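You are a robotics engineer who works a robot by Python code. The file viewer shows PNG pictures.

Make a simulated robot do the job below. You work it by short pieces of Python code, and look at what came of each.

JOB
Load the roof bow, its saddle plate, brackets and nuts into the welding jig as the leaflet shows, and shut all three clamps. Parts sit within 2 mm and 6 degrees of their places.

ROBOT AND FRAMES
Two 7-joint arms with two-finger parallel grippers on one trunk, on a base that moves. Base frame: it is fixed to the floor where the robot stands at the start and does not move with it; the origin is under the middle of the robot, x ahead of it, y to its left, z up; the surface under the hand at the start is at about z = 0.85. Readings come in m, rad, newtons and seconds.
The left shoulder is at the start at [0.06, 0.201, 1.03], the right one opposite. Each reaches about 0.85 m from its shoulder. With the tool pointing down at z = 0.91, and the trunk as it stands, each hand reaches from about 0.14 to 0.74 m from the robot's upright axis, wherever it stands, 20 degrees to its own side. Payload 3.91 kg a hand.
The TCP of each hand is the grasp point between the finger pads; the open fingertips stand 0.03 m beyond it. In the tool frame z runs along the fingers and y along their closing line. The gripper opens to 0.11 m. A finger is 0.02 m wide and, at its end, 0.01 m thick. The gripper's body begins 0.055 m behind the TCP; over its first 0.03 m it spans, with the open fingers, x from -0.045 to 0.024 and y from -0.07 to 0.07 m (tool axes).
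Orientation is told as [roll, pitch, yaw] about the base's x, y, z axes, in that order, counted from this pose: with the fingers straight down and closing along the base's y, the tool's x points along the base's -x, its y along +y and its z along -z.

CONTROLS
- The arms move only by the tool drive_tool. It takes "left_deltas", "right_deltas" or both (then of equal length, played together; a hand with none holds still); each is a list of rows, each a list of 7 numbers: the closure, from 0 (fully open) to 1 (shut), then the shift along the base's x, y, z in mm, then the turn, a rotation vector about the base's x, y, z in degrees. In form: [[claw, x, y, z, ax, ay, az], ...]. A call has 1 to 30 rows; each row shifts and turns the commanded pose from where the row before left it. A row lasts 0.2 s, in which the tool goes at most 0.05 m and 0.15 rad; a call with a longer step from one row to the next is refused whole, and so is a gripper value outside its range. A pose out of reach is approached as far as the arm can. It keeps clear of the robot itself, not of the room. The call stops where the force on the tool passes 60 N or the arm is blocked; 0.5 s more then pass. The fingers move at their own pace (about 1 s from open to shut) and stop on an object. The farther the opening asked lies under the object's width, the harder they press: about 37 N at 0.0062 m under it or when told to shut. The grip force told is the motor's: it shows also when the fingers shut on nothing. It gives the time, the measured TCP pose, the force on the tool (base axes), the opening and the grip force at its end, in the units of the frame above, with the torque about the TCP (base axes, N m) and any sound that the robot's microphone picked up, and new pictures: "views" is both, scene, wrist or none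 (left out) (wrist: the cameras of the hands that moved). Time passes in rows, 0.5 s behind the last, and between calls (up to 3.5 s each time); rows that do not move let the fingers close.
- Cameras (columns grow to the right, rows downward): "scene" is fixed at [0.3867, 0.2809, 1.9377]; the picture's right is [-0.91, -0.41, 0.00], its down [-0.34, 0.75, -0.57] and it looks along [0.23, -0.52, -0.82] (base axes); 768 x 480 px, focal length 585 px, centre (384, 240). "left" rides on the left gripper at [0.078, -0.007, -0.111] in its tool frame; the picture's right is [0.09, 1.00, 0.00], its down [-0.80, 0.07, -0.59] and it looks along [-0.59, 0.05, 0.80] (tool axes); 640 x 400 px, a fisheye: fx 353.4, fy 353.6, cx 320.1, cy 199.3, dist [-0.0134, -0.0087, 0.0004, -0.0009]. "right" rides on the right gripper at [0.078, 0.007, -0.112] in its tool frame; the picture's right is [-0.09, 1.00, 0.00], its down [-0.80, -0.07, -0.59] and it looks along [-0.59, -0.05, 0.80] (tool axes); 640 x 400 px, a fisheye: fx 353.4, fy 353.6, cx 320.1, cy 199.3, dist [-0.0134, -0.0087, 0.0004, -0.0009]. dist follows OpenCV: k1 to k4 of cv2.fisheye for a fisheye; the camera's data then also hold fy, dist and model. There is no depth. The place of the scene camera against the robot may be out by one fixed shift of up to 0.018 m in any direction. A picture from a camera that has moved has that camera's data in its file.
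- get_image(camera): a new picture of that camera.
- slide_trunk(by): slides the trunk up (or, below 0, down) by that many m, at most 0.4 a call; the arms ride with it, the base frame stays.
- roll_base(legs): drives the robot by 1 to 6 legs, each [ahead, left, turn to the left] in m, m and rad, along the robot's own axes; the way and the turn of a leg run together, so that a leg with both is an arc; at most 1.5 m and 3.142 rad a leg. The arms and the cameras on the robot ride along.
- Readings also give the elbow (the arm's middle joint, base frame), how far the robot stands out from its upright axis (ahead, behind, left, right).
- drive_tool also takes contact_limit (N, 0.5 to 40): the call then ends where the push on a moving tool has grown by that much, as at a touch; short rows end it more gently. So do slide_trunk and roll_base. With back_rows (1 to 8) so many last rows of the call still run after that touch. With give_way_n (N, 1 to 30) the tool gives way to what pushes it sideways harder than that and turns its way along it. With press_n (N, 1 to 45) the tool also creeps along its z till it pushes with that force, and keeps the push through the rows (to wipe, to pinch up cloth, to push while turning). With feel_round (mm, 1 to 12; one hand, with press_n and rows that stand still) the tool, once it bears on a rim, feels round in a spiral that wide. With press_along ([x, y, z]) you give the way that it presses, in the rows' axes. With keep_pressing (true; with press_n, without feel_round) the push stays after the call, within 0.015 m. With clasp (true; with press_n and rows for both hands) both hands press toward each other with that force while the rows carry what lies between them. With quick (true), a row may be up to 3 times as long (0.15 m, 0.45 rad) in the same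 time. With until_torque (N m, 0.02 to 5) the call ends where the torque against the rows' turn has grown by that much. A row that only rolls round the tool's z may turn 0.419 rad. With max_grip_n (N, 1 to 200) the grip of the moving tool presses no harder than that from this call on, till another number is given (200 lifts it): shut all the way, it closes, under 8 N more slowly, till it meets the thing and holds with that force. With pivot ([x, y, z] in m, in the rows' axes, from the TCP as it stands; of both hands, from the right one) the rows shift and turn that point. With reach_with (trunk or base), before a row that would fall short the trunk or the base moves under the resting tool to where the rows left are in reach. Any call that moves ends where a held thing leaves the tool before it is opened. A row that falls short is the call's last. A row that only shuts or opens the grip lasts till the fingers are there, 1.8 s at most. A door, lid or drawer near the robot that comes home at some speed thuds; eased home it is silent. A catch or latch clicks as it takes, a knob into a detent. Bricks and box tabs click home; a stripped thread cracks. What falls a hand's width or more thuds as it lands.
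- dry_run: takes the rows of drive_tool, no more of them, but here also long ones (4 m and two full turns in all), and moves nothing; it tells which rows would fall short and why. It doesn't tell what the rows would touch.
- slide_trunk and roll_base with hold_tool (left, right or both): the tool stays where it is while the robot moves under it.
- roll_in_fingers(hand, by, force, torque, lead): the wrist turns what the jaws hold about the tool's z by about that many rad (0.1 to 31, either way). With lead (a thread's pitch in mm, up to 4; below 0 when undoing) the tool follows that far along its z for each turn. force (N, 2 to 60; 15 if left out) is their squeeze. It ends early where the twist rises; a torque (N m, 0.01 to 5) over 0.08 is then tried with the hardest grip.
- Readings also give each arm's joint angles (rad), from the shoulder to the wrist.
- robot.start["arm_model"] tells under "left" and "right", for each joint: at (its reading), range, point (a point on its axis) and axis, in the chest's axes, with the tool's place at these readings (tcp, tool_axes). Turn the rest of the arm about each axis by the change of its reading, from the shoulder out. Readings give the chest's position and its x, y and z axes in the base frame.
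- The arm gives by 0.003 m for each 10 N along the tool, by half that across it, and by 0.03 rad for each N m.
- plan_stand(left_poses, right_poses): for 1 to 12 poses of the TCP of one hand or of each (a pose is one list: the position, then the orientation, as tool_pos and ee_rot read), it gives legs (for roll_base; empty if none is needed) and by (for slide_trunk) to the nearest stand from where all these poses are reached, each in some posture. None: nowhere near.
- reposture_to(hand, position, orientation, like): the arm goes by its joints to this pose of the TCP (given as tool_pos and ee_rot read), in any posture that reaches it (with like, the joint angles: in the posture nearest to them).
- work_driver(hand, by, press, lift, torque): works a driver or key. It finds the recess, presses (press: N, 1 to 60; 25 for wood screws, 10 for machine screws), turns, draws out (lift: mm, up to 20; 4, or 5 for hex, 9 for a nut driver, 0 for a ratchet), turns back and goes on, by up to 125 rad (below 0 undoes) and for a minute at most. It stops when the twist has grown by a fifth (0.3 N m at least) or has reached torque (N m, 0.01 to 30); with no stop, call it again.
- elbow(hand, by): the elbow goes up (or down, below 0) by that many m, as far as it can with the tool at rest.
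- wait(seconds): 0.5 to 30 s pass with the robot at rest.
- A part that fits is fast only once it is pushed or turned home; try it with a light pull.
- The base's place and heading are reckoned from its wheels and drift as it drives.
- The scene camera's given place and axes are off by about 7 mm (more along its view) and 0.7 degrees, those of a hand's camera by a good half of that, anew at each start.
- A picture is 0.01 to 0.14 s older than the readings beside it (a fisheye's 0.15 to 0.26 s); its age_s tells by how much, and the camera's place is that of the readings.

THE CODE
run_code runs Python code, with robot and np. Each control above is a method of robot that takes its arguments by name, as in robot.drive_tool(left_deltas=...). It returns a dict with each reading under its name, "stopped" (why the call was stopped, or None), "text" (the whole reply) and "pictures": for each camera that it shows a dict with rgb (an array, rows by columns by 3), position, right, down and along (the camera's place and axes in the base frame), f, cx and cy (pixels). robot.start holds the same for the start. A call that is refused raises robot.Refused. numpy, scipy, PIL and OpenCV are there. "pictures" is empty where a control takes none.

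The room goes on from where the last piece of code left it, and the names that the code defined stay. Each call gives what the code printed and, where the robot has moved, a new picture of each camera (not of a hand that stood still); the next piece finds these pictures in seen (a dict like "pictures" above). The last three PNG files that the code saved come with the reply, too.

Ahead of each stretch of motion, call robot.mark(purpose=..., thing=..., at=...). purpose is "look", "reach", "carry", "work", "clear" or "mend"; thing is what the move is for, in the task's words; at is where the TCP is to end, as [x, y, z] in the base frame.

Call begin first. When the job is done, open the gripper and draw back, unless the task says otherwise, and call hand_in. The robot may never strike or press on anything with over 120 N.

Request:
begin()

```text
The code runs in /workdir/runs/start0.
t: 0.0
left_tool_pos: [0.3324, 0.2788, 1.1749]
left_ee_rot: [0.0, 0.002, 0.0]
left_force: [-0.2, 0.0, -0.1]
left_torque: [-0.01, 0.02, 0.04]
left_finger_gap: 0.1102
left_grip_force: 0.1
left_joint angles: [-0.099, -0.106, 0.065, 1.613, -0.34, 1.688, 0.133]
left_elbow: [0.0237, 0.321, 1.3454]
right_tool_pos: [0.4201, -0.2017, 1.087]
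right_ee_rot: [-0.001, -0.001, -0.001]
right_force: [-0.3, 0.5, 0.3]
right_torque: [-0.03, 0.0, 0.0]
right_finger_gap: 0.1101
right_grip_force: 0.0
right_joint angles: [0.075, 0.222, 0.384, 1.639, -0.421, 1.422, 0.394]
right_elbow: [0.1358, -0.3204, 1.3351]
trunk travel left (down, up): [-0.474, 0.116]
robot x, y, heading: [0.0016, 0.0003, 0.003]
stands out: [0.469, 0.287, 0.385, 0.393]
chest position: [0.001, 0.0009, 1.0283]
chest axes: [[1.0, 0.0, -0.0012], [0.0, 1.0, -0.0001], [0.0012, 0.0001, 1.0]]
at 0 s; pictures: scene, right, left
```

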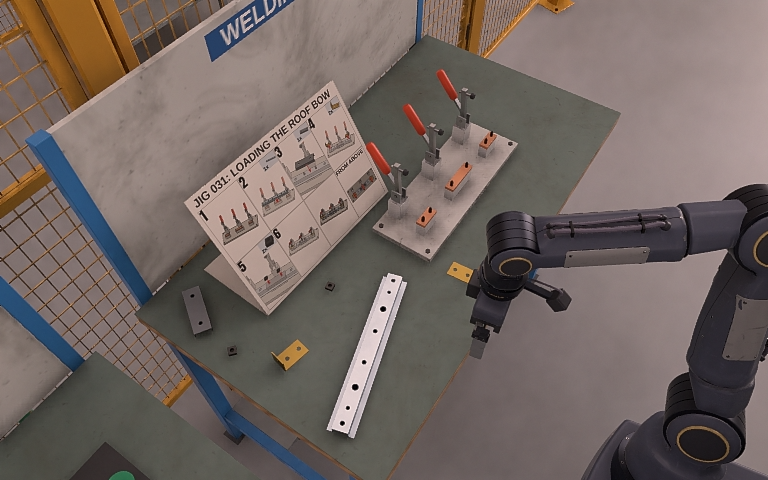

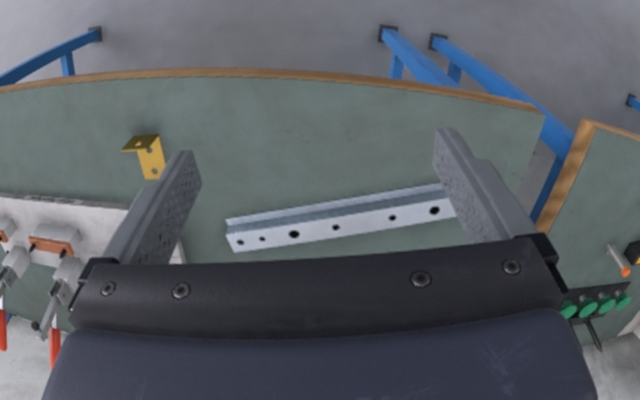

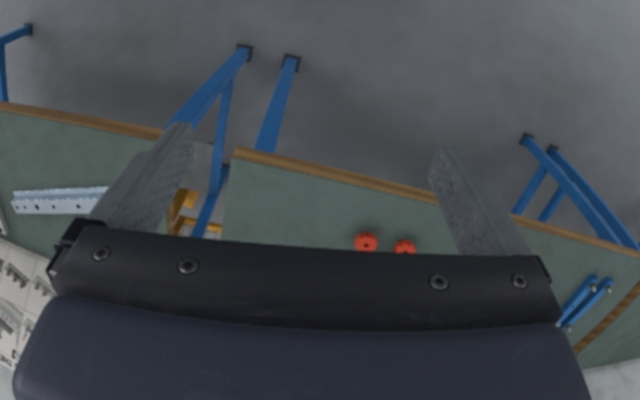

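```python
import cv2, json
from PIL import Image
print(robot.start.keys())
P=robot.start['pictures']
for k,v in P.items():
    print(k,{a:b for a,b in v.items() if a!='rgb'})
print(robot.start['arm_model'])
def crop(im,box,s,name):
    x0,y0,x1,y1=box
    c=cv2.resize(np.ascontiguousarray(im[y0:y1,x0:x1]),None,fx=s,fy=s,interpolation=cv2.INTER_CUBIC)
    Image.fromarray(c).save(name)
ims=[robot.get_image('scene') for i in range(3)]
print(ims[0].keys())
print(ims[0]['text'])
sc=P['scene']['rgb']
crop(sc,(170,70,400,320),5,'a.png')
crop(sc,(350,55,530,280),5,'b.png')
crop(sc,(160,240,500,450),4,'c.png')
```

```text
dict_keys(['stopped', 'text', 't', 'left_tool_pos', 'left_ee_rot', 'left_force', 'left_torque', 'left_finger_gap', 'left_grip_force', 'left_joint angles', 'left_elbow', 'right_tool_pos', 'right_ee_rot', 'right_force', 'right_torque', 'right_finger_gap', 'right_grip_force', 'right_joint angles', 'right_elbow', 'trunk travel left (down, up)', 'robot x, y, heading', 'stands out', 'chest position', 'chest axes', 'pictures', 'arm_model'])
scene {'position': array([0.3867, 0.2809, 1.9377]), 'right': array([-0.9124, -0.4092,  0.    ]), 'down': array([-0.3353,  0.7477, -0.5732]), 'along': array([ 0.2346, -0.523 , -0.8194]), 'f': 584.8, 'cx': 384.0, 'cy': 240.0, 'age_s': 0.102}
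right {'position': array([ 0.3421, -0.1943,  1.1978]), 'right': array([ 8.980e-02,  9.959e-01, -7.000e-04]), 'down': array([ 0.801 , -0.0718,  0.5943]), 'along': array([ 0.5919, -0.0539, -0.8042]), 'f': 353.4, 'cx': 320.1, 'cy': 199.3, 'fy': 353.6, 'dist': array([-0.0134, -0.0087,  0.0004, -0.0009]), 'model': 'fisheye', 'age_s': 0.222}
left {'position': array([0.2543, 0.2733, 1.287 ]), 'right': array([-8.690e-02,  9.962e-01,  1.000e-04]), 'down': array([0.8021, 0.0699, 0.593 ]), 'along': array([ 0.5908,  0.0516, -0.8052]), 'f': 353.4, 'cx': 320.1, 'cy': 199.3, 'fy': 353.6, 'dist': array([-0.0134, -0.0087,  0.0004, -0.0009]), 'model': 'fisheye', 'age_s': 0.228}
{'left': {'at': [-0.10036, -0.10699, 0.06423, 1.61286, -0.34069, 1.68773, 0.13265], 'range': [[-2.25147, 2.25147], [-1.46608, 2.05949], [-2.56563, 2.56563], [0.03491, 2.6529], [-2.86234, 2.86234], [-2.00713, 2.00713], [-3.00197, 3.00197]], 'point': [[0.059, 0.1461, -0.1509], [0.0588, 0.2013, 0.0003], [0.0479, 0.2369, 0.0946], [0.0225, 0.3199, 0.3147], [0.1208, 0.3068, 0.3265], [0.3296, 0.2789, 0.3515], [0.3297, 0.2789, 0.2815]], 'axis': [[-0.0011, 0.3428, 0.9394], [0.1006, 0.9347, -0.341], [0.1073, -0.3509, -0.9303], [0.1638, 0.9291, -0.3316], [-0.9843, 0.1315, -0.1178], [0.1324, 0.9912, 0.0003], [-0.0012, -0.0002, 1.0]], 'slides': [False, False, False, False, False, False, False], 'tcp': [0.3299, 0.2789, 0.1465], 'tool_axes': [[-1.0, 0.0, -0.0012], [0.0, 1.0, 0.0002], [0.0012, 0.0002, -1.0]]}, 'right': {'at': [0.0754, 0.22096, 0.38362, 1.63817, -0.42115, 1.42209, 0.39444], 'range': [[-2.25147, 2.25147], [-1.46608, 2.05949], [-2.56563, 2.56563], [0.03491, 2.6529], [-2.86234, 2.86234], [-2.00713, 2.00713], [-3.00197, 3.00197]], 'point': [[0.059, -0.1463, -0.1509], [0.0588, -0.2015, 0.0003], [0.0808, -0.237, 0.0927],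 [0.1323, -0.3199, 0.3082], [0.2235, -0.282, 0.2936], [0.4174, -0.2016, 0.2626], [0.4175, -0.2016, 0.1926]], 'axis': [[0.0011, 0.343, -0.9393], [0.0749, 0.9367, 0.3421], [0.2174, -0.3502, 0.9111], [-0.2948, 0.8663, 0.4033], [0.9138, 0.379, -0.1462], [-0.3833, 0.9236, -0.0012], [0.0023, -0.0003, -1.0]], 'slides': [False, False, False, False, False, False, False], 'tcp': [0.4179, -0.2017, 0.0576], 'tool_axes': [[-1.0, 0.0011, -0.0023], [0.0011, 1.0, -0.0003], [0.0023, -0.0003, -1.0]]}}
Traceback (most recent call last):
  File "code1", line 13, in <module>
    ims=[robot.get_image('scene') for i in range(3)]
         ~~~~~~~~~~~~~~~^^^^^^^^^
TypeError: Robot.__getattr__.<locals>.call() takes 0 positional arguments but 1 was given
at 0 s; pictures: none, as the robot has not moved
```

```python
ims=[robot.get_image(camera='scene') for i in range(8)]
print(ims[0].keys())
print(ims[0]['text'])
S=np.array([i['pictures']['scene']['rgb'] for i in ims]).astype(float)
print(S.std(0).mean())
sc=S.mean(0).astype(np.uint8)
sc0=sc.copy()
crop(sc,(170,70,400,320),5,'a.png')
crop(sc,(350,55,530,280),5,'b.png')
crop(sc,(160,240,500,450),4,'c.png')
```

```text
dict_keys(['stopped', 'text', 'taken', 'pictures'])
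taken
0.6903008202339941
at 0 s; pictures: a.png, b.png, c.png
```

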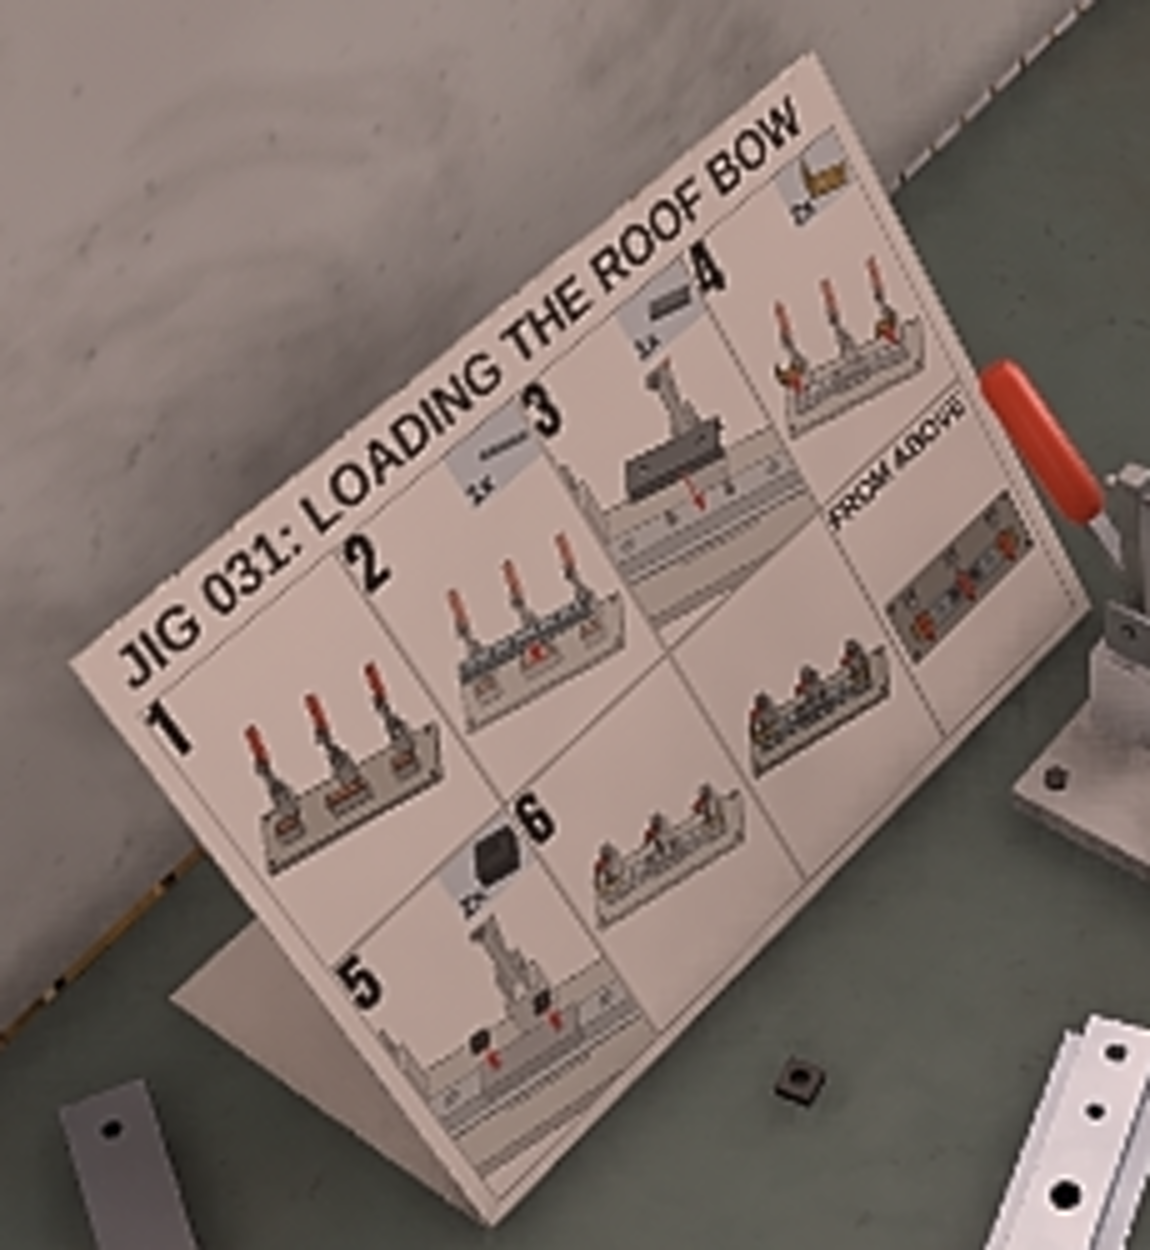

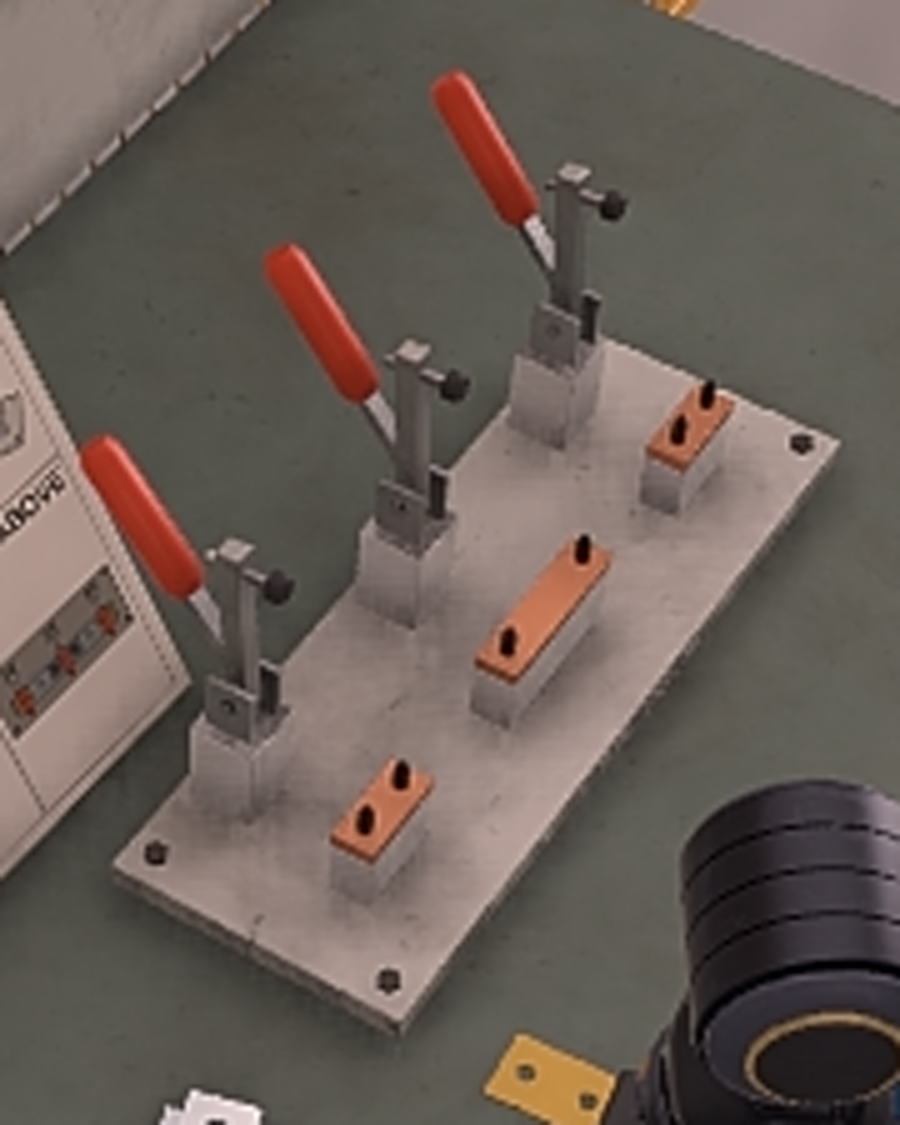

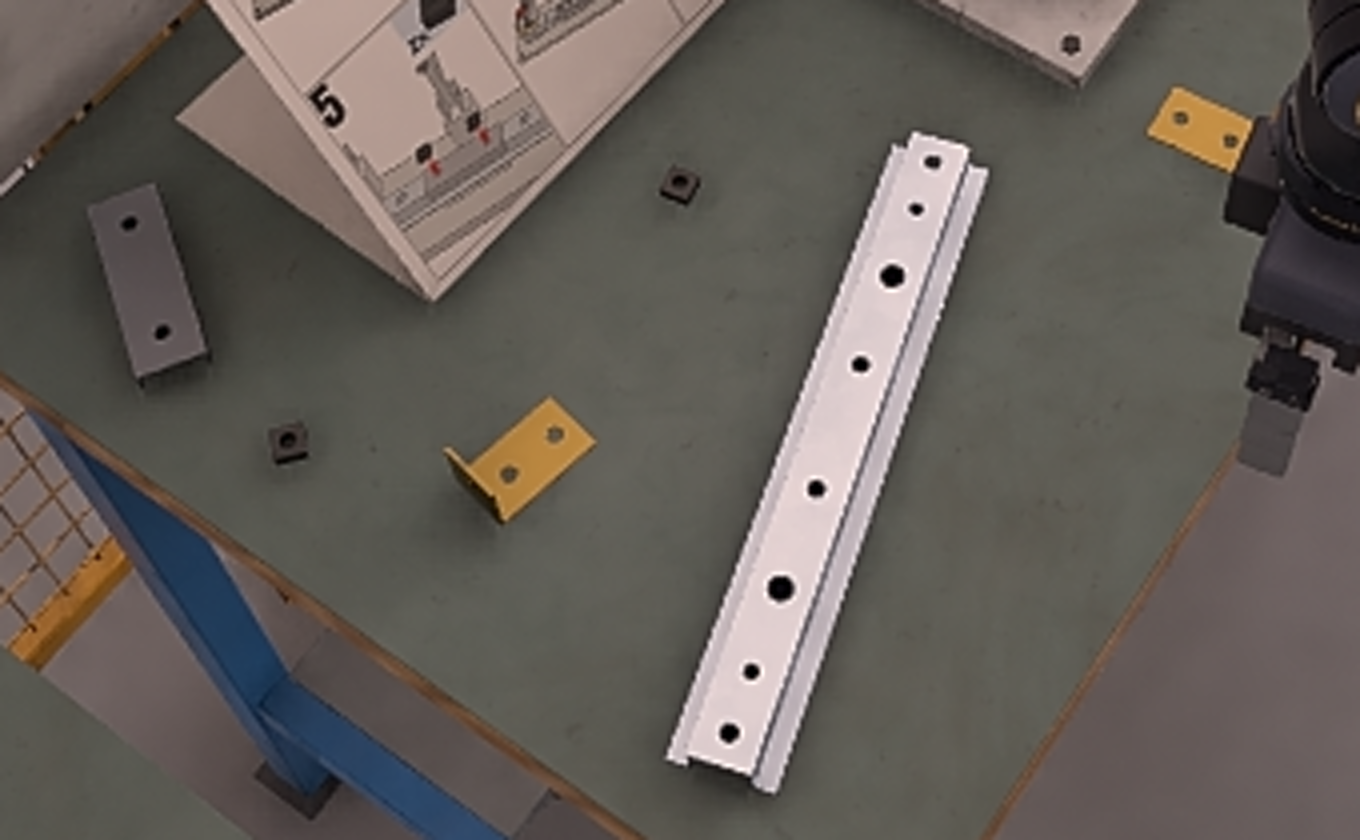

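```python
src=np.float32([[70,662],[812,52],[1090,606],[490,1228]])/5+np.float32([170,70])-0.4
W,H=1600,1000
M=cv2.getPerspectiveTransform(src.astype(np.float32),np.float32([[0,0],[W,0],[W,H],[0,H]]))
Image.fromarray(cv2.warpPerspective(sc,M,(W,H),flags=cv2.INTER_LANCZOS4)).save('a.png')
def proj(cam,p):
    p=np.asarray(p,float); d=p-cam['position']
    x=d@cam['right'];y=d@cam['down'];z=d@cam['along']
    if cam.get('model')=='fisheye':
        r=np.hypot(x,y); th=np.arctan2(r,z); k=cam['dist']
        td=th*(1+k[0]*th**2+k[1]*th**4+k[2]*th**6+k[3]*th**8)
        s=td/np.maximum(r,1e-12)
        return np.stack([cam['cx']+cam['f']*x*s,cam['cy']+cam['fy']*y*s],-1)
    return np.stack([cam['cx']+cam['f']*x/z,cam['cy']+cam['f']*y/z],-1)
def ray(cam,uv):
    u,v=uv
    if cam.get('model')=='fisheye':
        a=(u-cam['cx'])/cam['f'];b=(v-cam['cy'])/cam['fy'];td=np.hypot(a,b);k=cam['dist'];th=td
        for i in range(20): th=td/(1+k[0]*th**2+k[1]*th**4+k[2]*th**6+k[3]*th**8)
        s=np.sin(th)/max(td,1e-12)
        d=a*s*cam['right']+b*s*cam['down']+np.cos(th)*cam['along']
    else:
        d=(u-cam['cx'])/cam['f']*cam['right']+(v-cam['cy'])/cam['f']*cam['down']+cam['along']
    return d/np.linalg.norm(d)
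def onz(cam,uv,z):
    d=ray(cam,uv);return cam['position']+d*(z-cam['position'][2])/d[2]
def tri(obs):
    A=np.zeros((3,3));b=np.zeros(3)
    for c,uv in obs:
        d=ray(c,uv);Q=np.eye(3)-np.outer(d,d);A+=Q;b+=Q@c['position']
    p=np.linalg.solve(A,b)
    return p,[np.round(proj(c,p)-np.array(uv),1) for c,uv in obs]
def ortho(cam,x0,x1,y0,y1,z,res,name,grid=0.05,im=None):
    # up = +x, left = +y
    xs=np.arange(x1,x0,-res);ys=np.arange(y1,y0,-res)
    X,Y=np.meshgrid(xs,ys,indexing='ij')
    uv=proj(cam,np.stack([X,Y,np.full_like(X,z)],-1)).astype(np.float32)
    o=cv2.remap(cam['rgb'] if im is None else im,uv[...,0],uv[...,1],cv2.INTER_CUBIC)
    if grid:
        o2=o.copy()
        for x in np.arange(np.ceil(x0/grid)*grid,x1,grid):
            r=int(round((x1-x)/res));cv2.line(o2,(0,r),(o.shape[1],r),(0,255,255),1)
        for y in np.arange(np.ceil(y0/grid)*grid,y1,grid):
            c=int(round((y1-y)/res));cv2.line(o2,(c,0),(c,o.shape[0]),(0,255,255),1)
        o=cv2.addWeighted(o,0.75,o2,0.25,0)
        for x in np.arange(np.ceil(x0/grid)*grid,x1,grid):
            r=int(round((x1-x)/res));cv2.putText(o,'%.3f'%x,(2,r-2),0,0.4,(255,255,0),1)
        for y in np.arange(np.ceil(y0/grid)*grid,y1,grid):
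            c=int(round((y1-y)/res));cv2.putText(o,'%.3f'%y,(c+2,12),0,0.4,(255,255,0),1)
    if name: Image.fromarray(o).save(name)
    return o
np.set_printoptions(precision=4,suppress=True)
SC=dict(P['scene']);SC['rgb']=sc
ortho(SC,0.2,0.95,-0.85,0.2,0.85,0.0007,'b.png')
ortho(P['right'],0.2,0.95,-0.85,0.2,0.85,0.0007,'c.png')
```

```text
at 0 s; pictures: a.png, b.png, c.png
```

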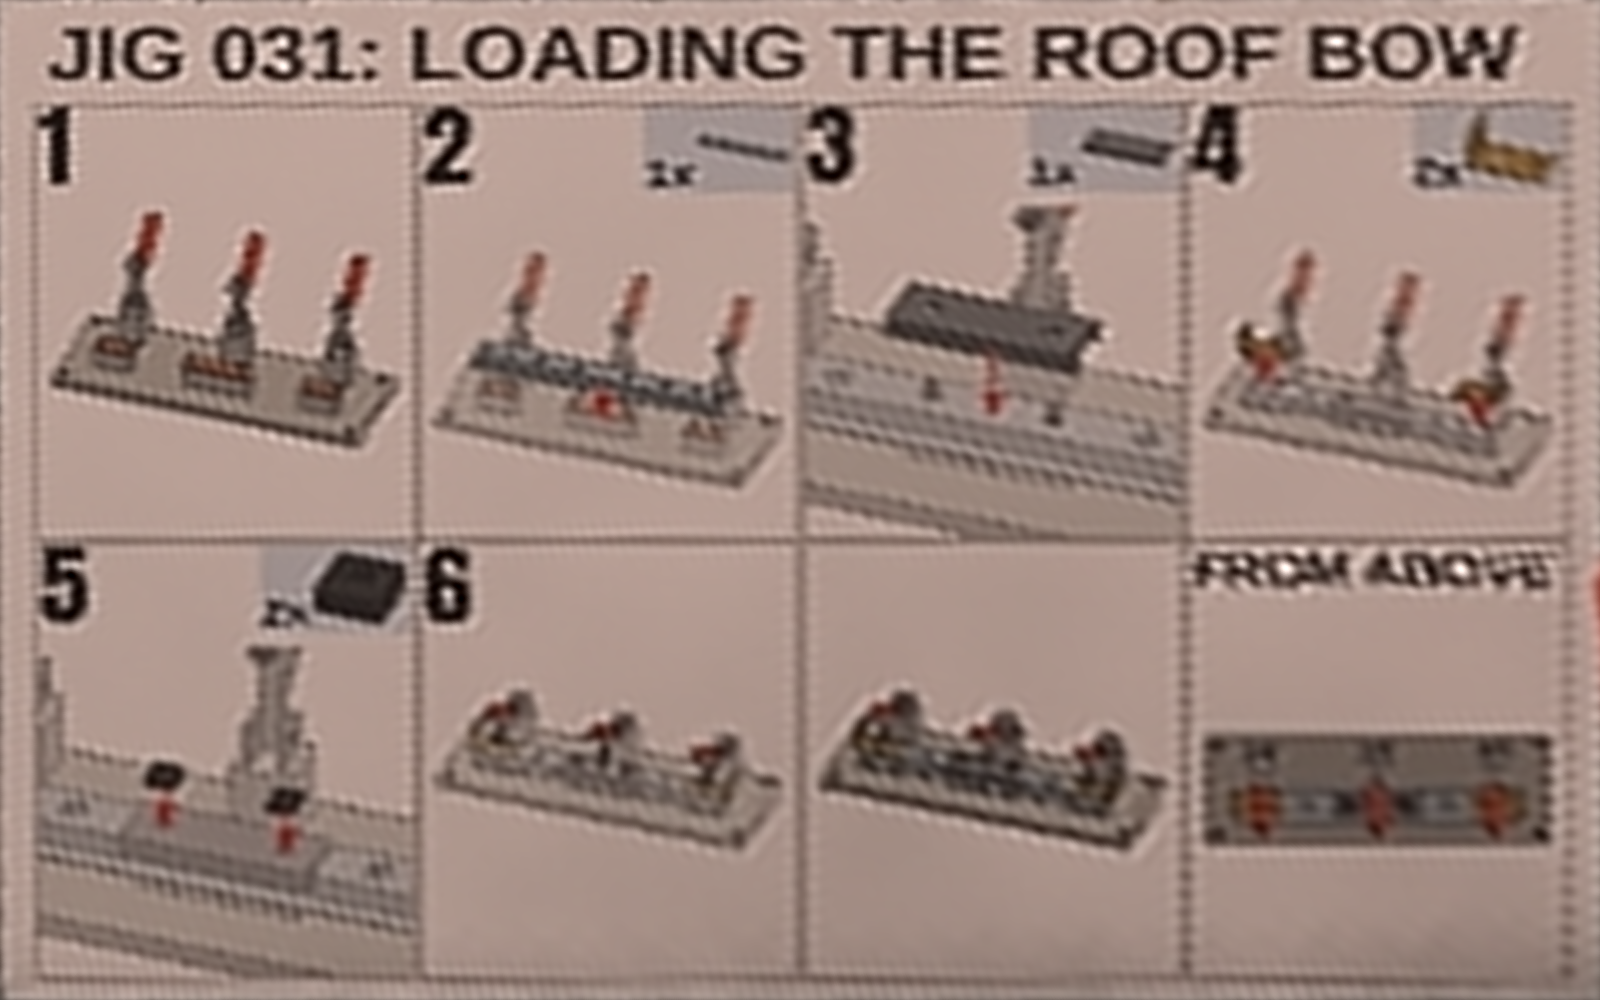

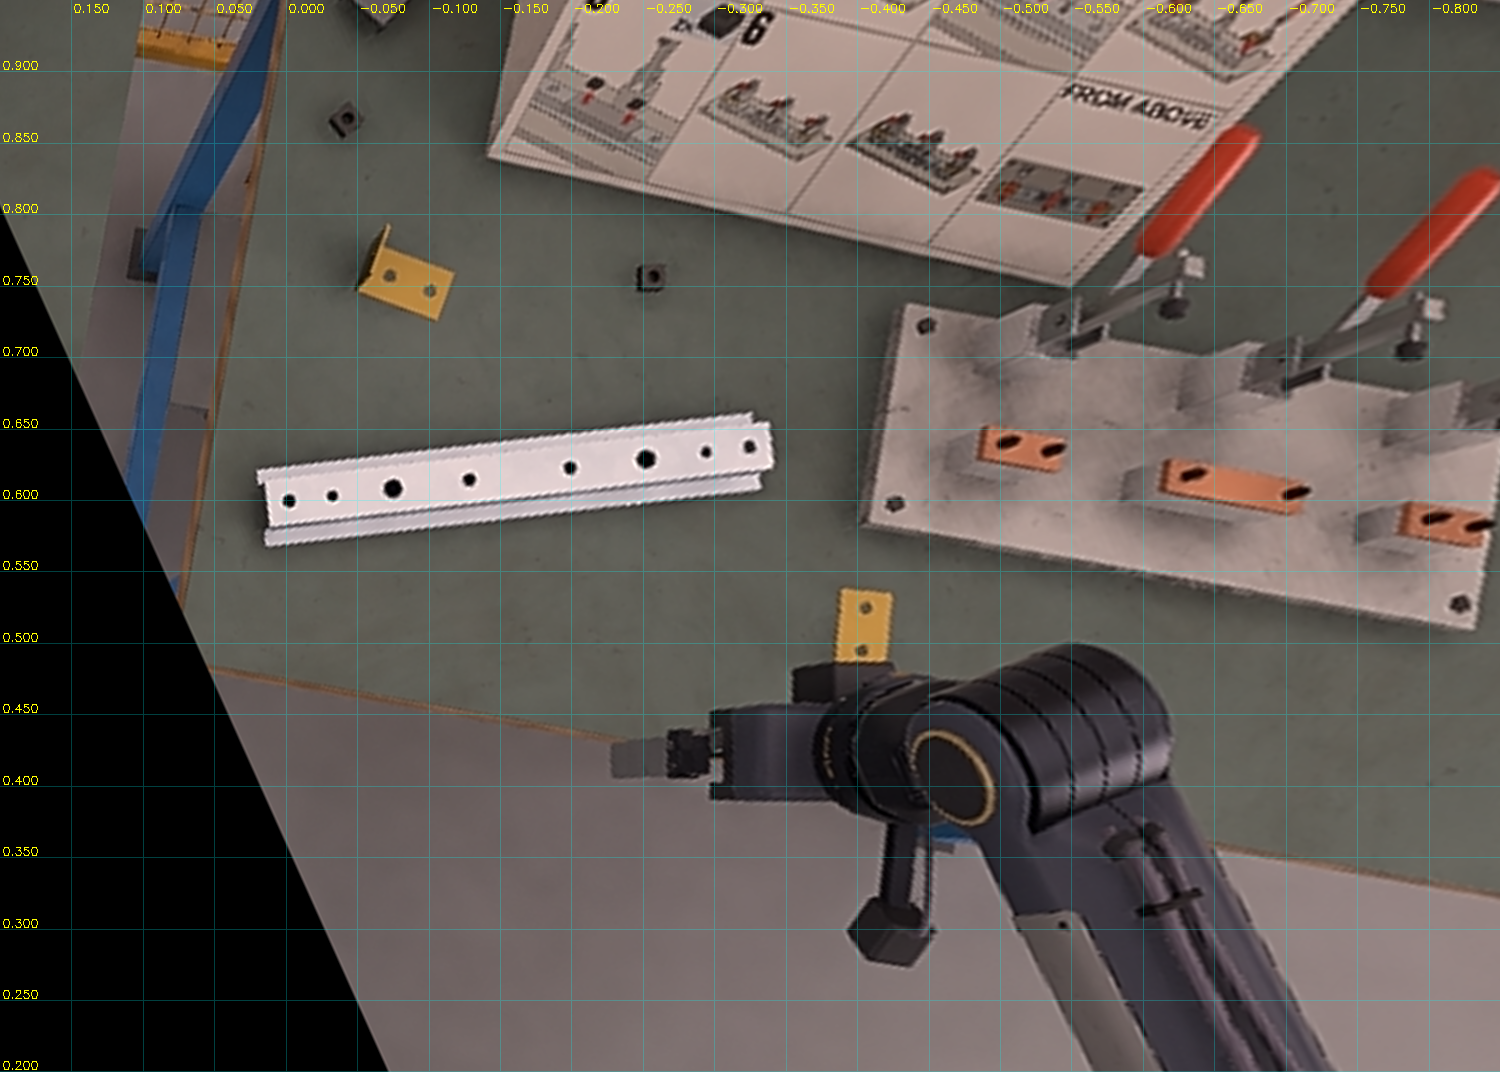

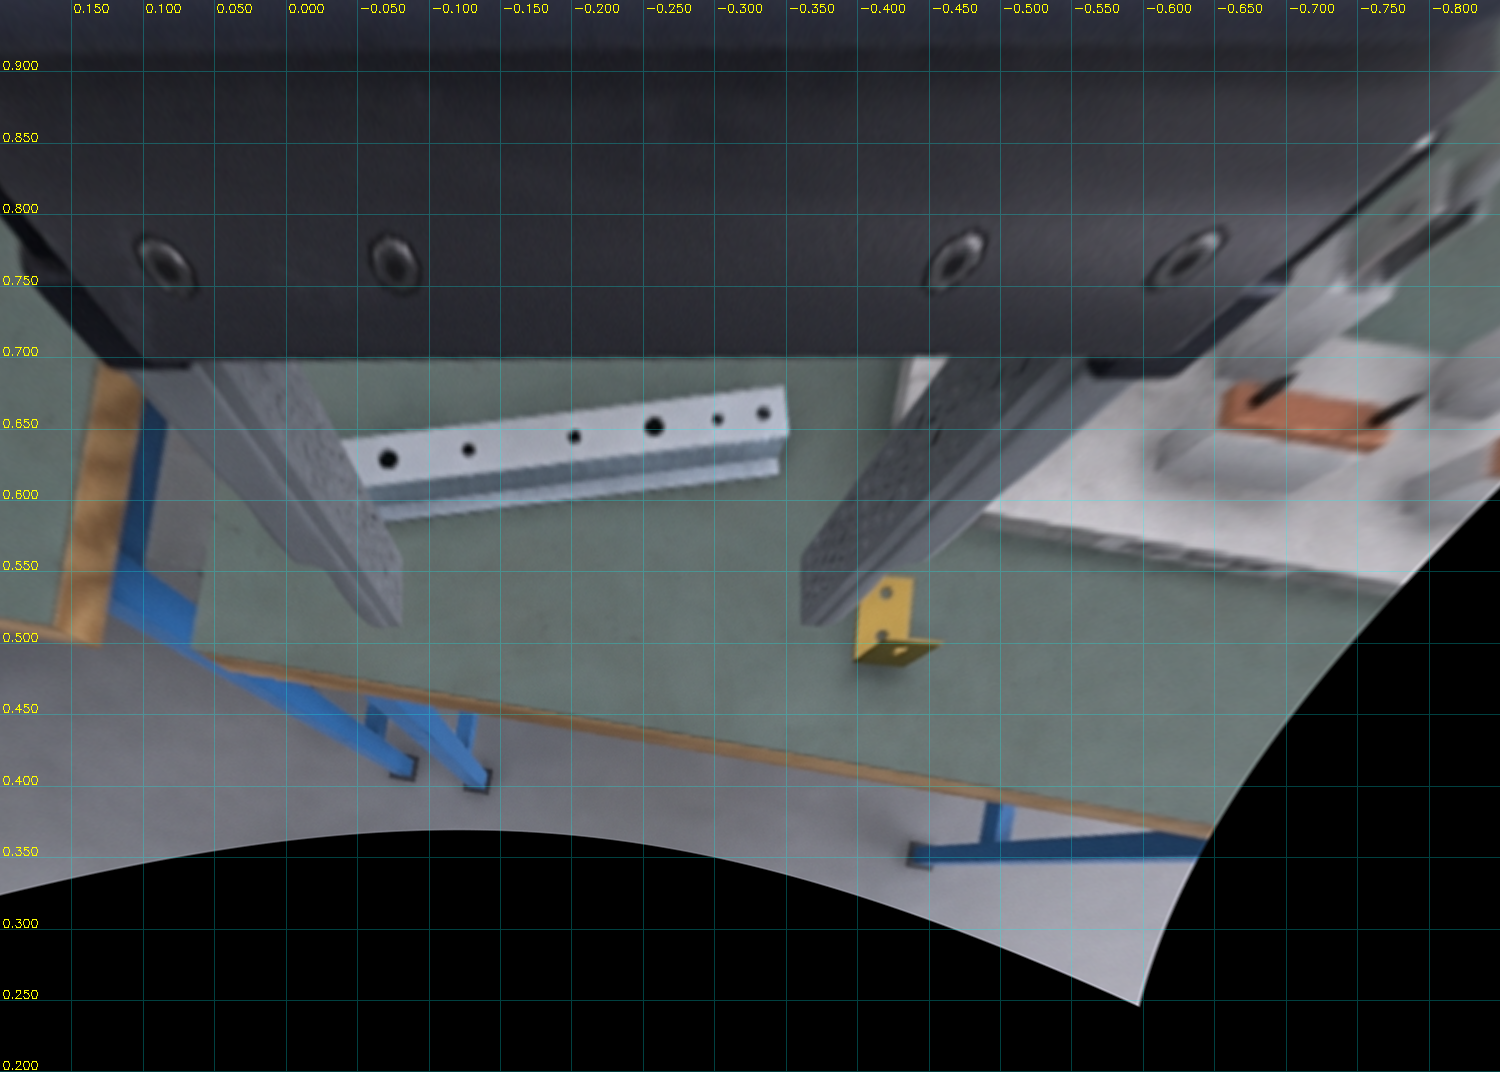

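```python
def grab(cam,n=4):
    r=[robot.get_image(camera=cam)['pictures'][cam] for i in range(n)]
    c=dict(r[-1]);c['rgb']=np.mean([x['rgb'] for x in r],0).round().astype(np.uint8);return c
def zoom(im,box,s,name,pts=None,step=10,gain=1.0):
    x0,y0,x1,y1=box
    c=cv2.resize(np.ascontiguousarray(im[y0:y1,x0:x1]),None,fx=s,fy=s,interpolation=cv2.INTER_CUBIC)
    if gain!=1: c=np.clip(c*float(gain),0,255).astype(np.uint8)
    for x in range(-(-x0//step)*step,x1,step):
        X=int((x-x0+0.5)*s);cv2.line(c,(X,0),(X,8),(255,255,0),1);cv2.putText(c,str(x),(X-12,20),0,0.4,(255,255,0),1)
        for y in range(-(-y0//step)*step,y1,step):
            cv2.circle(c,(X,int((y-y0+0.5)*s)),1,(0,255,255),-1)
    for y in range(-(-y0//step)*step,y1,step):
        Y=int((y-y0+0.5)*s);cv2.line(c,(0,Y),(8,Y),(255,255,0),1);cv2.putText(c,str(y),(10,Y+4),0,0.4,(255,255,0),1)
    if pts is not None:
        for p in pts:
            cv2.drawMarker(c,(int(round((p[0]-x0+0.5)*s-0.5)),int(round((p[1]-y0+0.5)*s-0.5))),(0,255,0),cv2.MARKER_CROSS,9,1)
    if name: Image.fromarray(c).save(name)
    return c
R0=grab('right');L0=grab('left')
zoom(R0['rgb'],(0,180,130,380),6,'a.png')
zoom(sc,(355,130,445,270),9,'b.png')
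zoom(sc,(395,60,525,205),8,'c.png')
```

```text
at 0 s; pictures: a.png, b.png, c.png
```

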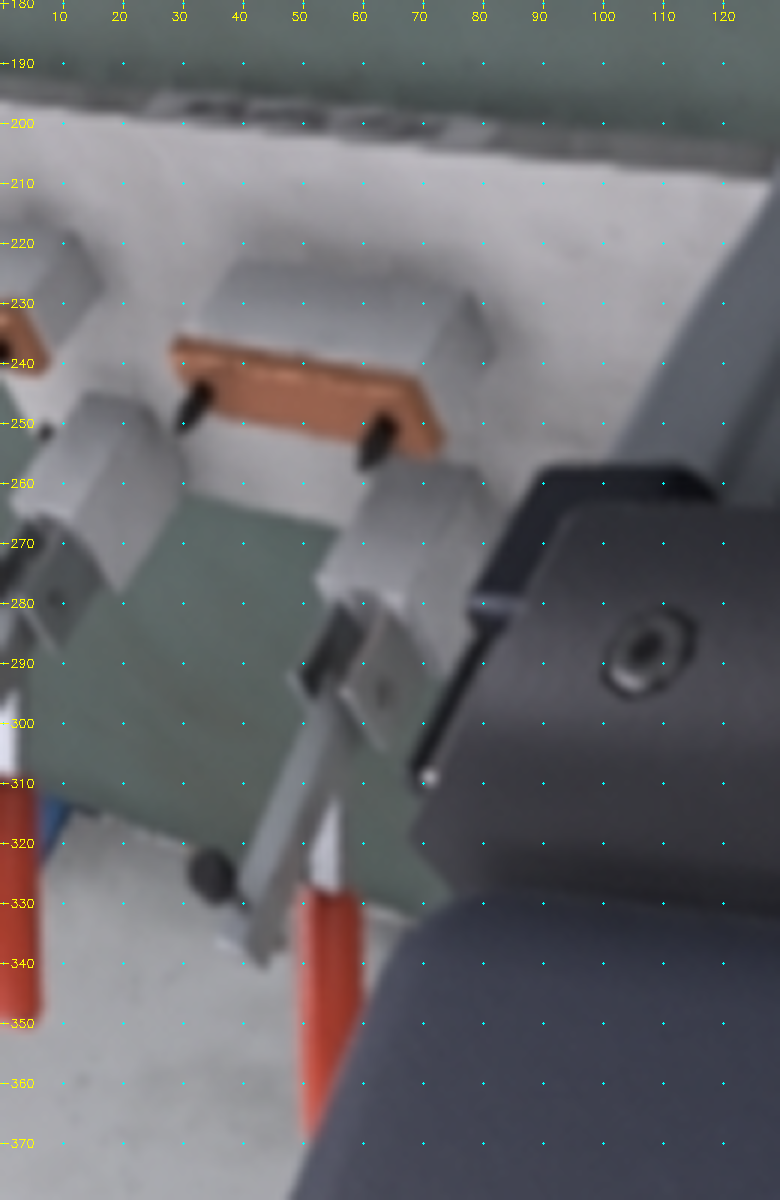

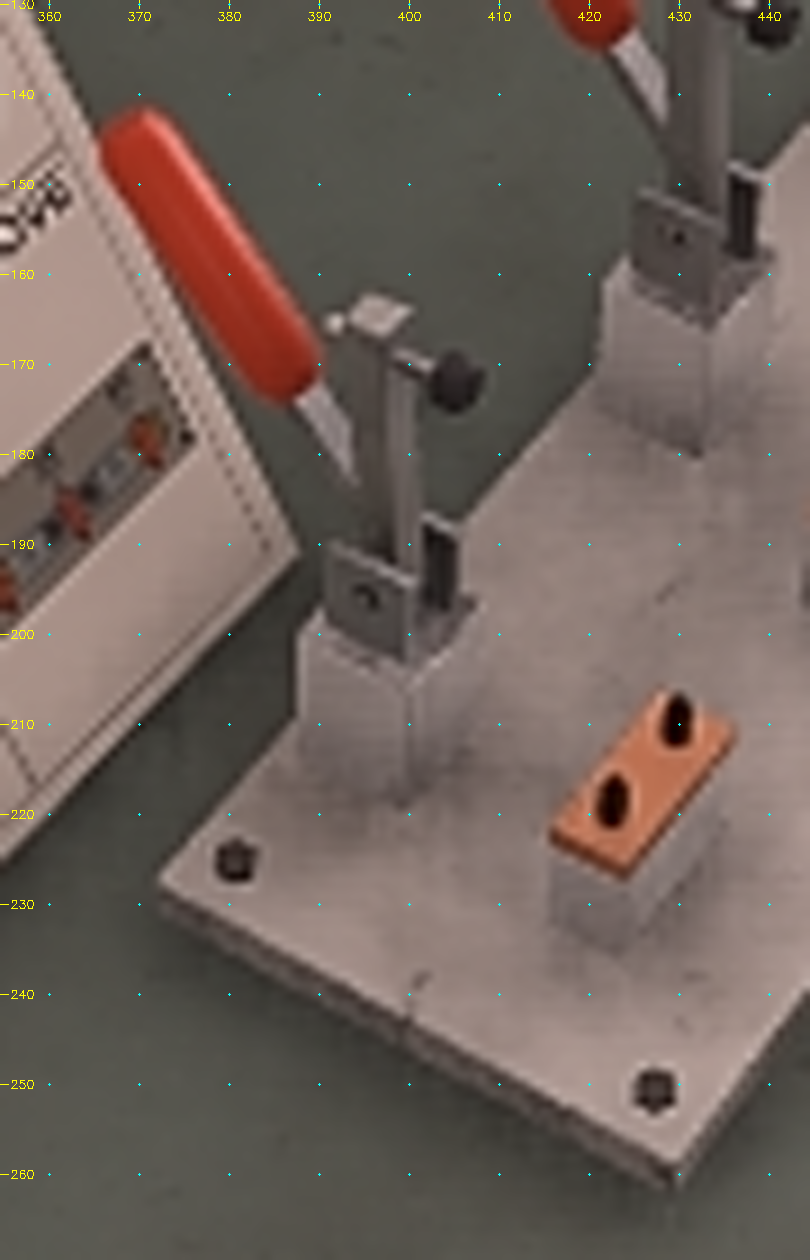

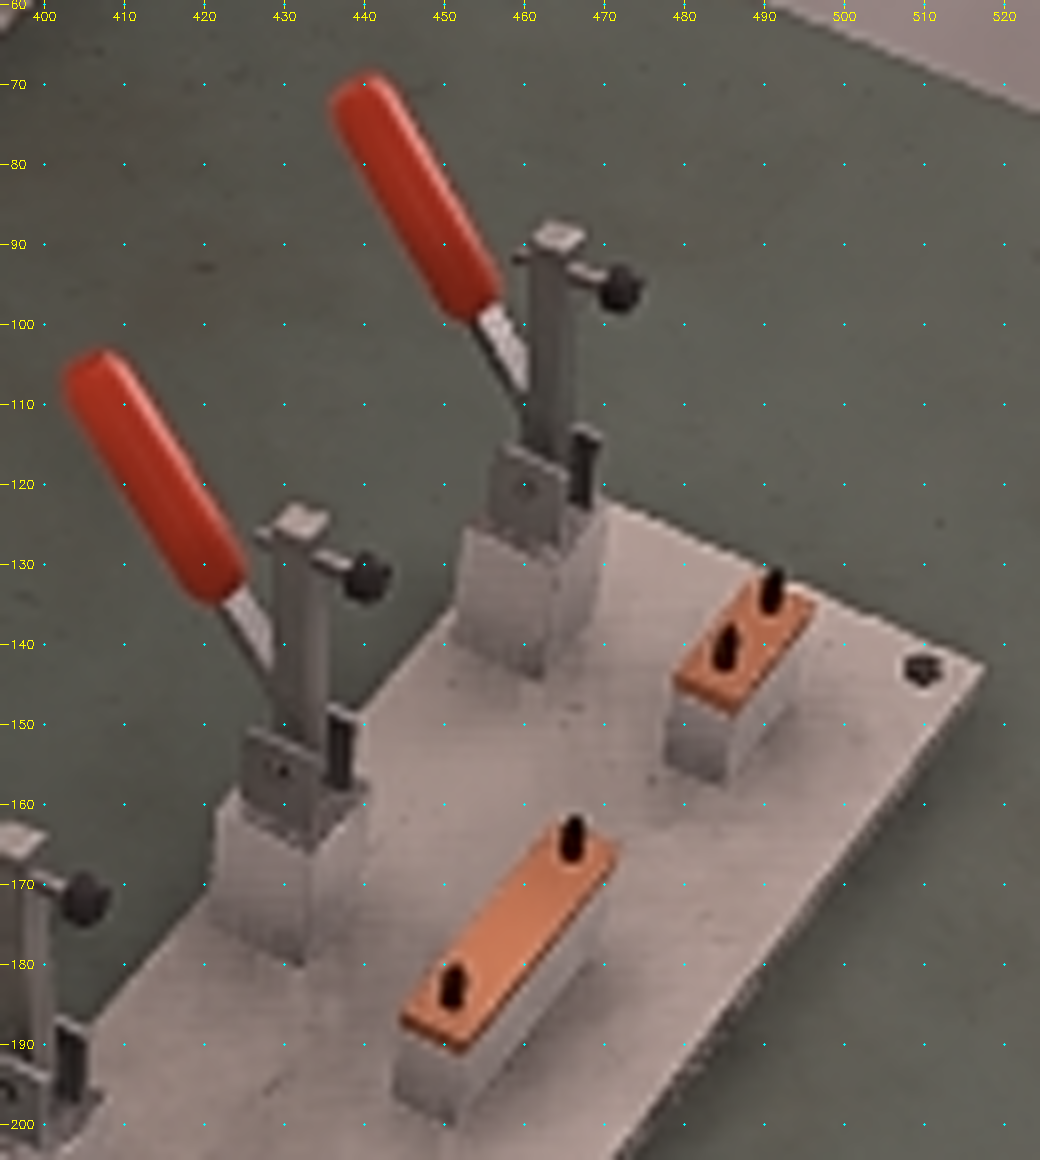

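```python
def blob(im,uv,r=5,dark=True,ch=None):
    g=im.astype(float).mean(2) if ch is None else im.astype(float)@np.array(ch)
    u,v=uv
    for it in range(4):
        x0,y0=int(round(u))-r-1,int(round(v))-r-1
        w=g[y0:y0+2*r+3,x0:x0+2*r+3]
        Y,X=np.mgrid[y0:y0+2*r+3,x0:x0+2*r+3]
        D=np.hypot(X-u,Y-v)
        bg=np.median(w[(D>r-1)&(D<=r+0.5)]);lo=w[D<=r].min()
        m=np.clip(((bg-w)/(bg-lo)-0.25)/0.5,0,1)*(D<=r)
        u,v=(m*X).sum()/m.sum(),(m*Y).sum()/m.sum()
    return np.array([u,v])
bs=[blob(sc,p,4) for p in [(393,280),(389,292),(383,309),(375,331),(364,362),(355,387),(348,408),(342,423)]]
br=[blob(R0['rgb'],p,r) for p,r in [((240,242),5),((262,239),5),((294,234),7),((336,227),5),((392,217),5),((434,210),7)]]
for a,b in zip(bs,br): print(tri([(SC,a),(R0,b)]))
F={'pin3tip':((451.5,180),(59.7,257.5)),'pin4tip':((466.5,161.5),(29.3,251.5)),'pin3base':((450.8,184.3),(63.7,250.2)),'pin4base':((465.8,166),(33.4,244.7)),
'pivot2':((429.8,155.8),(63.2,294.8)),'pivot3':((460.3,120.3),(8.5,279)),'pad2':((440.3,131.7),(35,325.5)),'armtop2':((432,124.5),(40.5,338)),'hbot2':((422.3,132.5),(54.7,328.5)),'hbot3':((454,97),(1,309)),'htop3':((439.5,71),(1.5,349))}
for k,(a,b) in F.items(): print(k,tri([(SC,a),(R0,b)]))
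print('brk',tri([(SC,blob(sc,(455,269),3)),(R0,blob(R0['rgb'],(154,171),4))]))
for n,p,z in [('sad1',(192,295.3),.87),('sad2',(200,322.5),.87),('nutA',(231.5,349.5),.856),('nutB',(329.5,285),.856),('brA1',(287,358),.852),('brA2',(298.5,348),.852),('leafL',(267.6,315),.85),('leafR',(388,191),.85),('leafback',(204,269),.85)]:
    print(n,onz(SC,p,z))
for p in [(422.4,220),(429.6,211),(450.8,184.3),(465.8,166),(485,142),(490.7,134.8)]: print(onz(SC,p,0.897))
zoom(sc,(540,170,768,480),4,'a.png',step=20,gain=1.8)
```

```text
(array([ 0.6337, -0.3174,  0.8752]), [array([ 0.5, -2.9]), array([ 4.1, -2.5])])
(array([ 0.6309, -0.2886,  0.8735]), [array([ 0.3, -3.1]), array([ 4.2, -3. ])])
(array([ 0.6271, -0.2479,  0.8718]), [array([-0.1, -3.2]), array([ 4.1, -3.3])])
(array([ 0.6225, -0.1965,  0.8689]), [array([-0.4, -3.2]), array([ 3.7, -3.7])])
(array([ 0.6154, -0.1271,  0.8668]), [array([-0.9, -3.1]), array([ 3.2, -3.9])])
(array([ 0.6097, -0.0741,  0.8659]), [array([-1.2, -3. ]), array([ 2.8, -3.9])])
pin3tip (array([ 0.6007, -0.5727,  0.9377]), [array([ 1. , -0.8]), array([1.8, 0.2])])
pin4tip (array([ 0.5884, -0.6365,  0.9398]), [array([ 0.7, -0.4]), array([1.1, 0.3])])
pin3base (array([ 0.6005, -0.573 ,  0.9232]), [array([ 1.1, -0.9]), array([2.2, 0.2])])
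pin4base (array([ 0.5877, -0.6357,  0.926 ]), [array([ 0.9, -0.6]), array([1.5, 0.3])])
pivot2 (array([ 0.6692, -0.611 ,  0.9493]), [array([ 0.9, -0.8]), array([1.6, 0.1])])
pivot3 (array([ 0.6445, -0.7472,  0.9501]), [array([ 0.8, -0.4]), array([1. , 0.3])])
pad2 (array([ 0.6537, -0.6201,  1.0228]), [array([ 0.7, -0.5]), array([1.2, 0.2])])
armtop2 (array([ 0.6769, -0.6264,  1.029 ]), [array([ 0.4, -0.3]), array([0.6, 0.1])])
hbot2 (array([ 0.6977, -0.6284,  0.9956]), [array([ 0.8, -0.6]), array([1.4, 0.1])])
hbot3 (array([ 0.6732, -0.767 ,  0.9961]), [array([ 0.6, -0.3]), array([0.8, 0.2])])
htop3 (array([ 0.7173, -0.7736,  1.0528]), [array([ 0.6, -0.3]), array([0.7, 0.2])])
brk (array([ 0.522 , -0.3991,  0.8719]), [array([ 1. , -2.5]), array([ 4.6, -1.7])])
sad1 [ 1.0008 -0.1077  0.87  ]
sad2 [ 0.9493 -0.0616  0.87  ]
nutA [ 0.865  -0.0416  0.856 ]
nutB [ 0.7548 -0.2544  0.856 ]
brA1 [ 0.7563 -0.0724  0.852 ]
brA2 [ 0.7458 -0.1006  0.852 ]
leafL [ 0.8413 -0.1402  0.85  ]
leafR [ 0.7483 -0.5489  0.85  ]
leafback [ 1.0266 -0.1809  0.85  ]
[ 0.6289 -0.4679  0.897 ]
[ 0.6236 -0.498   0.897 ]
[ 0.6076 -0.5913  0.897 ]
[ 0.5949 -0.6595  0.897 ]
[ 0.5784 -0.7535  0.897 ]
[ 0.5733 -0.7829  0.897 ]
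at 0 s; pictures: a.png
```

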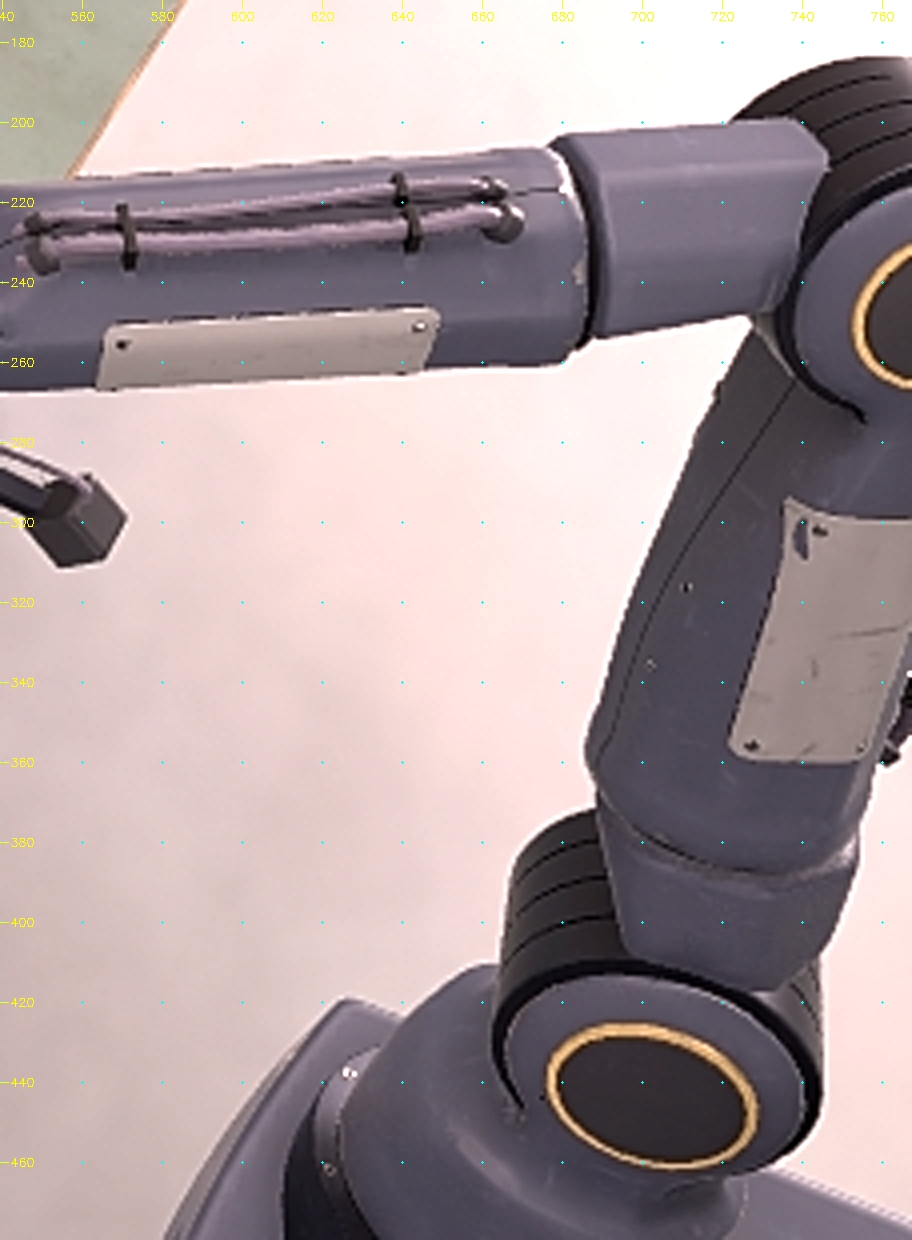

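```python
from scipy.spatial.transform import Rotation as Rot
for z in (0.1,0.2,0.3,0.8): print(z,onz(SC,(622,419),z),onz(SC,(578,478),z))
for p in [(388,478),(470,352),(620,113),(427,35),(137,318)]: print('table',onz(SC,p,0.85))
d2r=np.pi/180
r=robot.plan_stand(left_poses=[[0.95,-0.065,0.885,0,-15*d2r,-42*d2r],[0.6,-0.58,0.95,0,-15*d2r,-100*d2r],[0.615,-0.15,0.89,0,-15*d2r,-83*d2r],[0.6,-0.57,0.96,0,0,-10*d2r],[0.865,-0.04,0.885,0,0,-45*d2r]],right_poses=[[0.48,-0.40,0.9,0,0,-95*d2r],[0.57,-0.78,0.97,0,0,-10*d2r],[0.72,-0.77,1.06,0,0,-10*d2r]])
print(r['text'])
big=cv2.warpPerspective(sc,M,(W,H),flags=cv2.INTER_CUBIC)
crop(big,(1180,100,1600,540),2,'a.png')
crop(big,(800,640,1600,900),1.7,'b.png')
zoom(sc,(315,95,385,210),10,'c.png',gain=1.3,step=50)
```

```text
0.1 [-0.0554 -0.5701  0.1   ] [ 0.0296 -0.3379  0.1   ]
0.2 [-0.0314 -0.5238  0.2   ] [ 0.0491 -0.3042  0.2   ]
0.3 [-0.0073 -0.4775  0.3   ] [ 0.0685 -0.2705  0.3   ]
0.8 [ 0.113  -0.2459  0.8   ] [ 0.1656 -0.1022  0.8   ]
table [0.4817 0.052  0.85  ]
table [ 0.4291 -0.2341  0.85  ]
table [ 0.2916 -1.0503  0.85  ]
table [ 0.888  -1.1528  0.85  ]
table [ 1.0851 -0.0232  0.85  ]
legs: [[0.375, -0.375, 0.0], [0.0, 0.0, -0.262]]
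by: -0.2
at 0 s; pictures: scene, a.png, b.png, c.png
```

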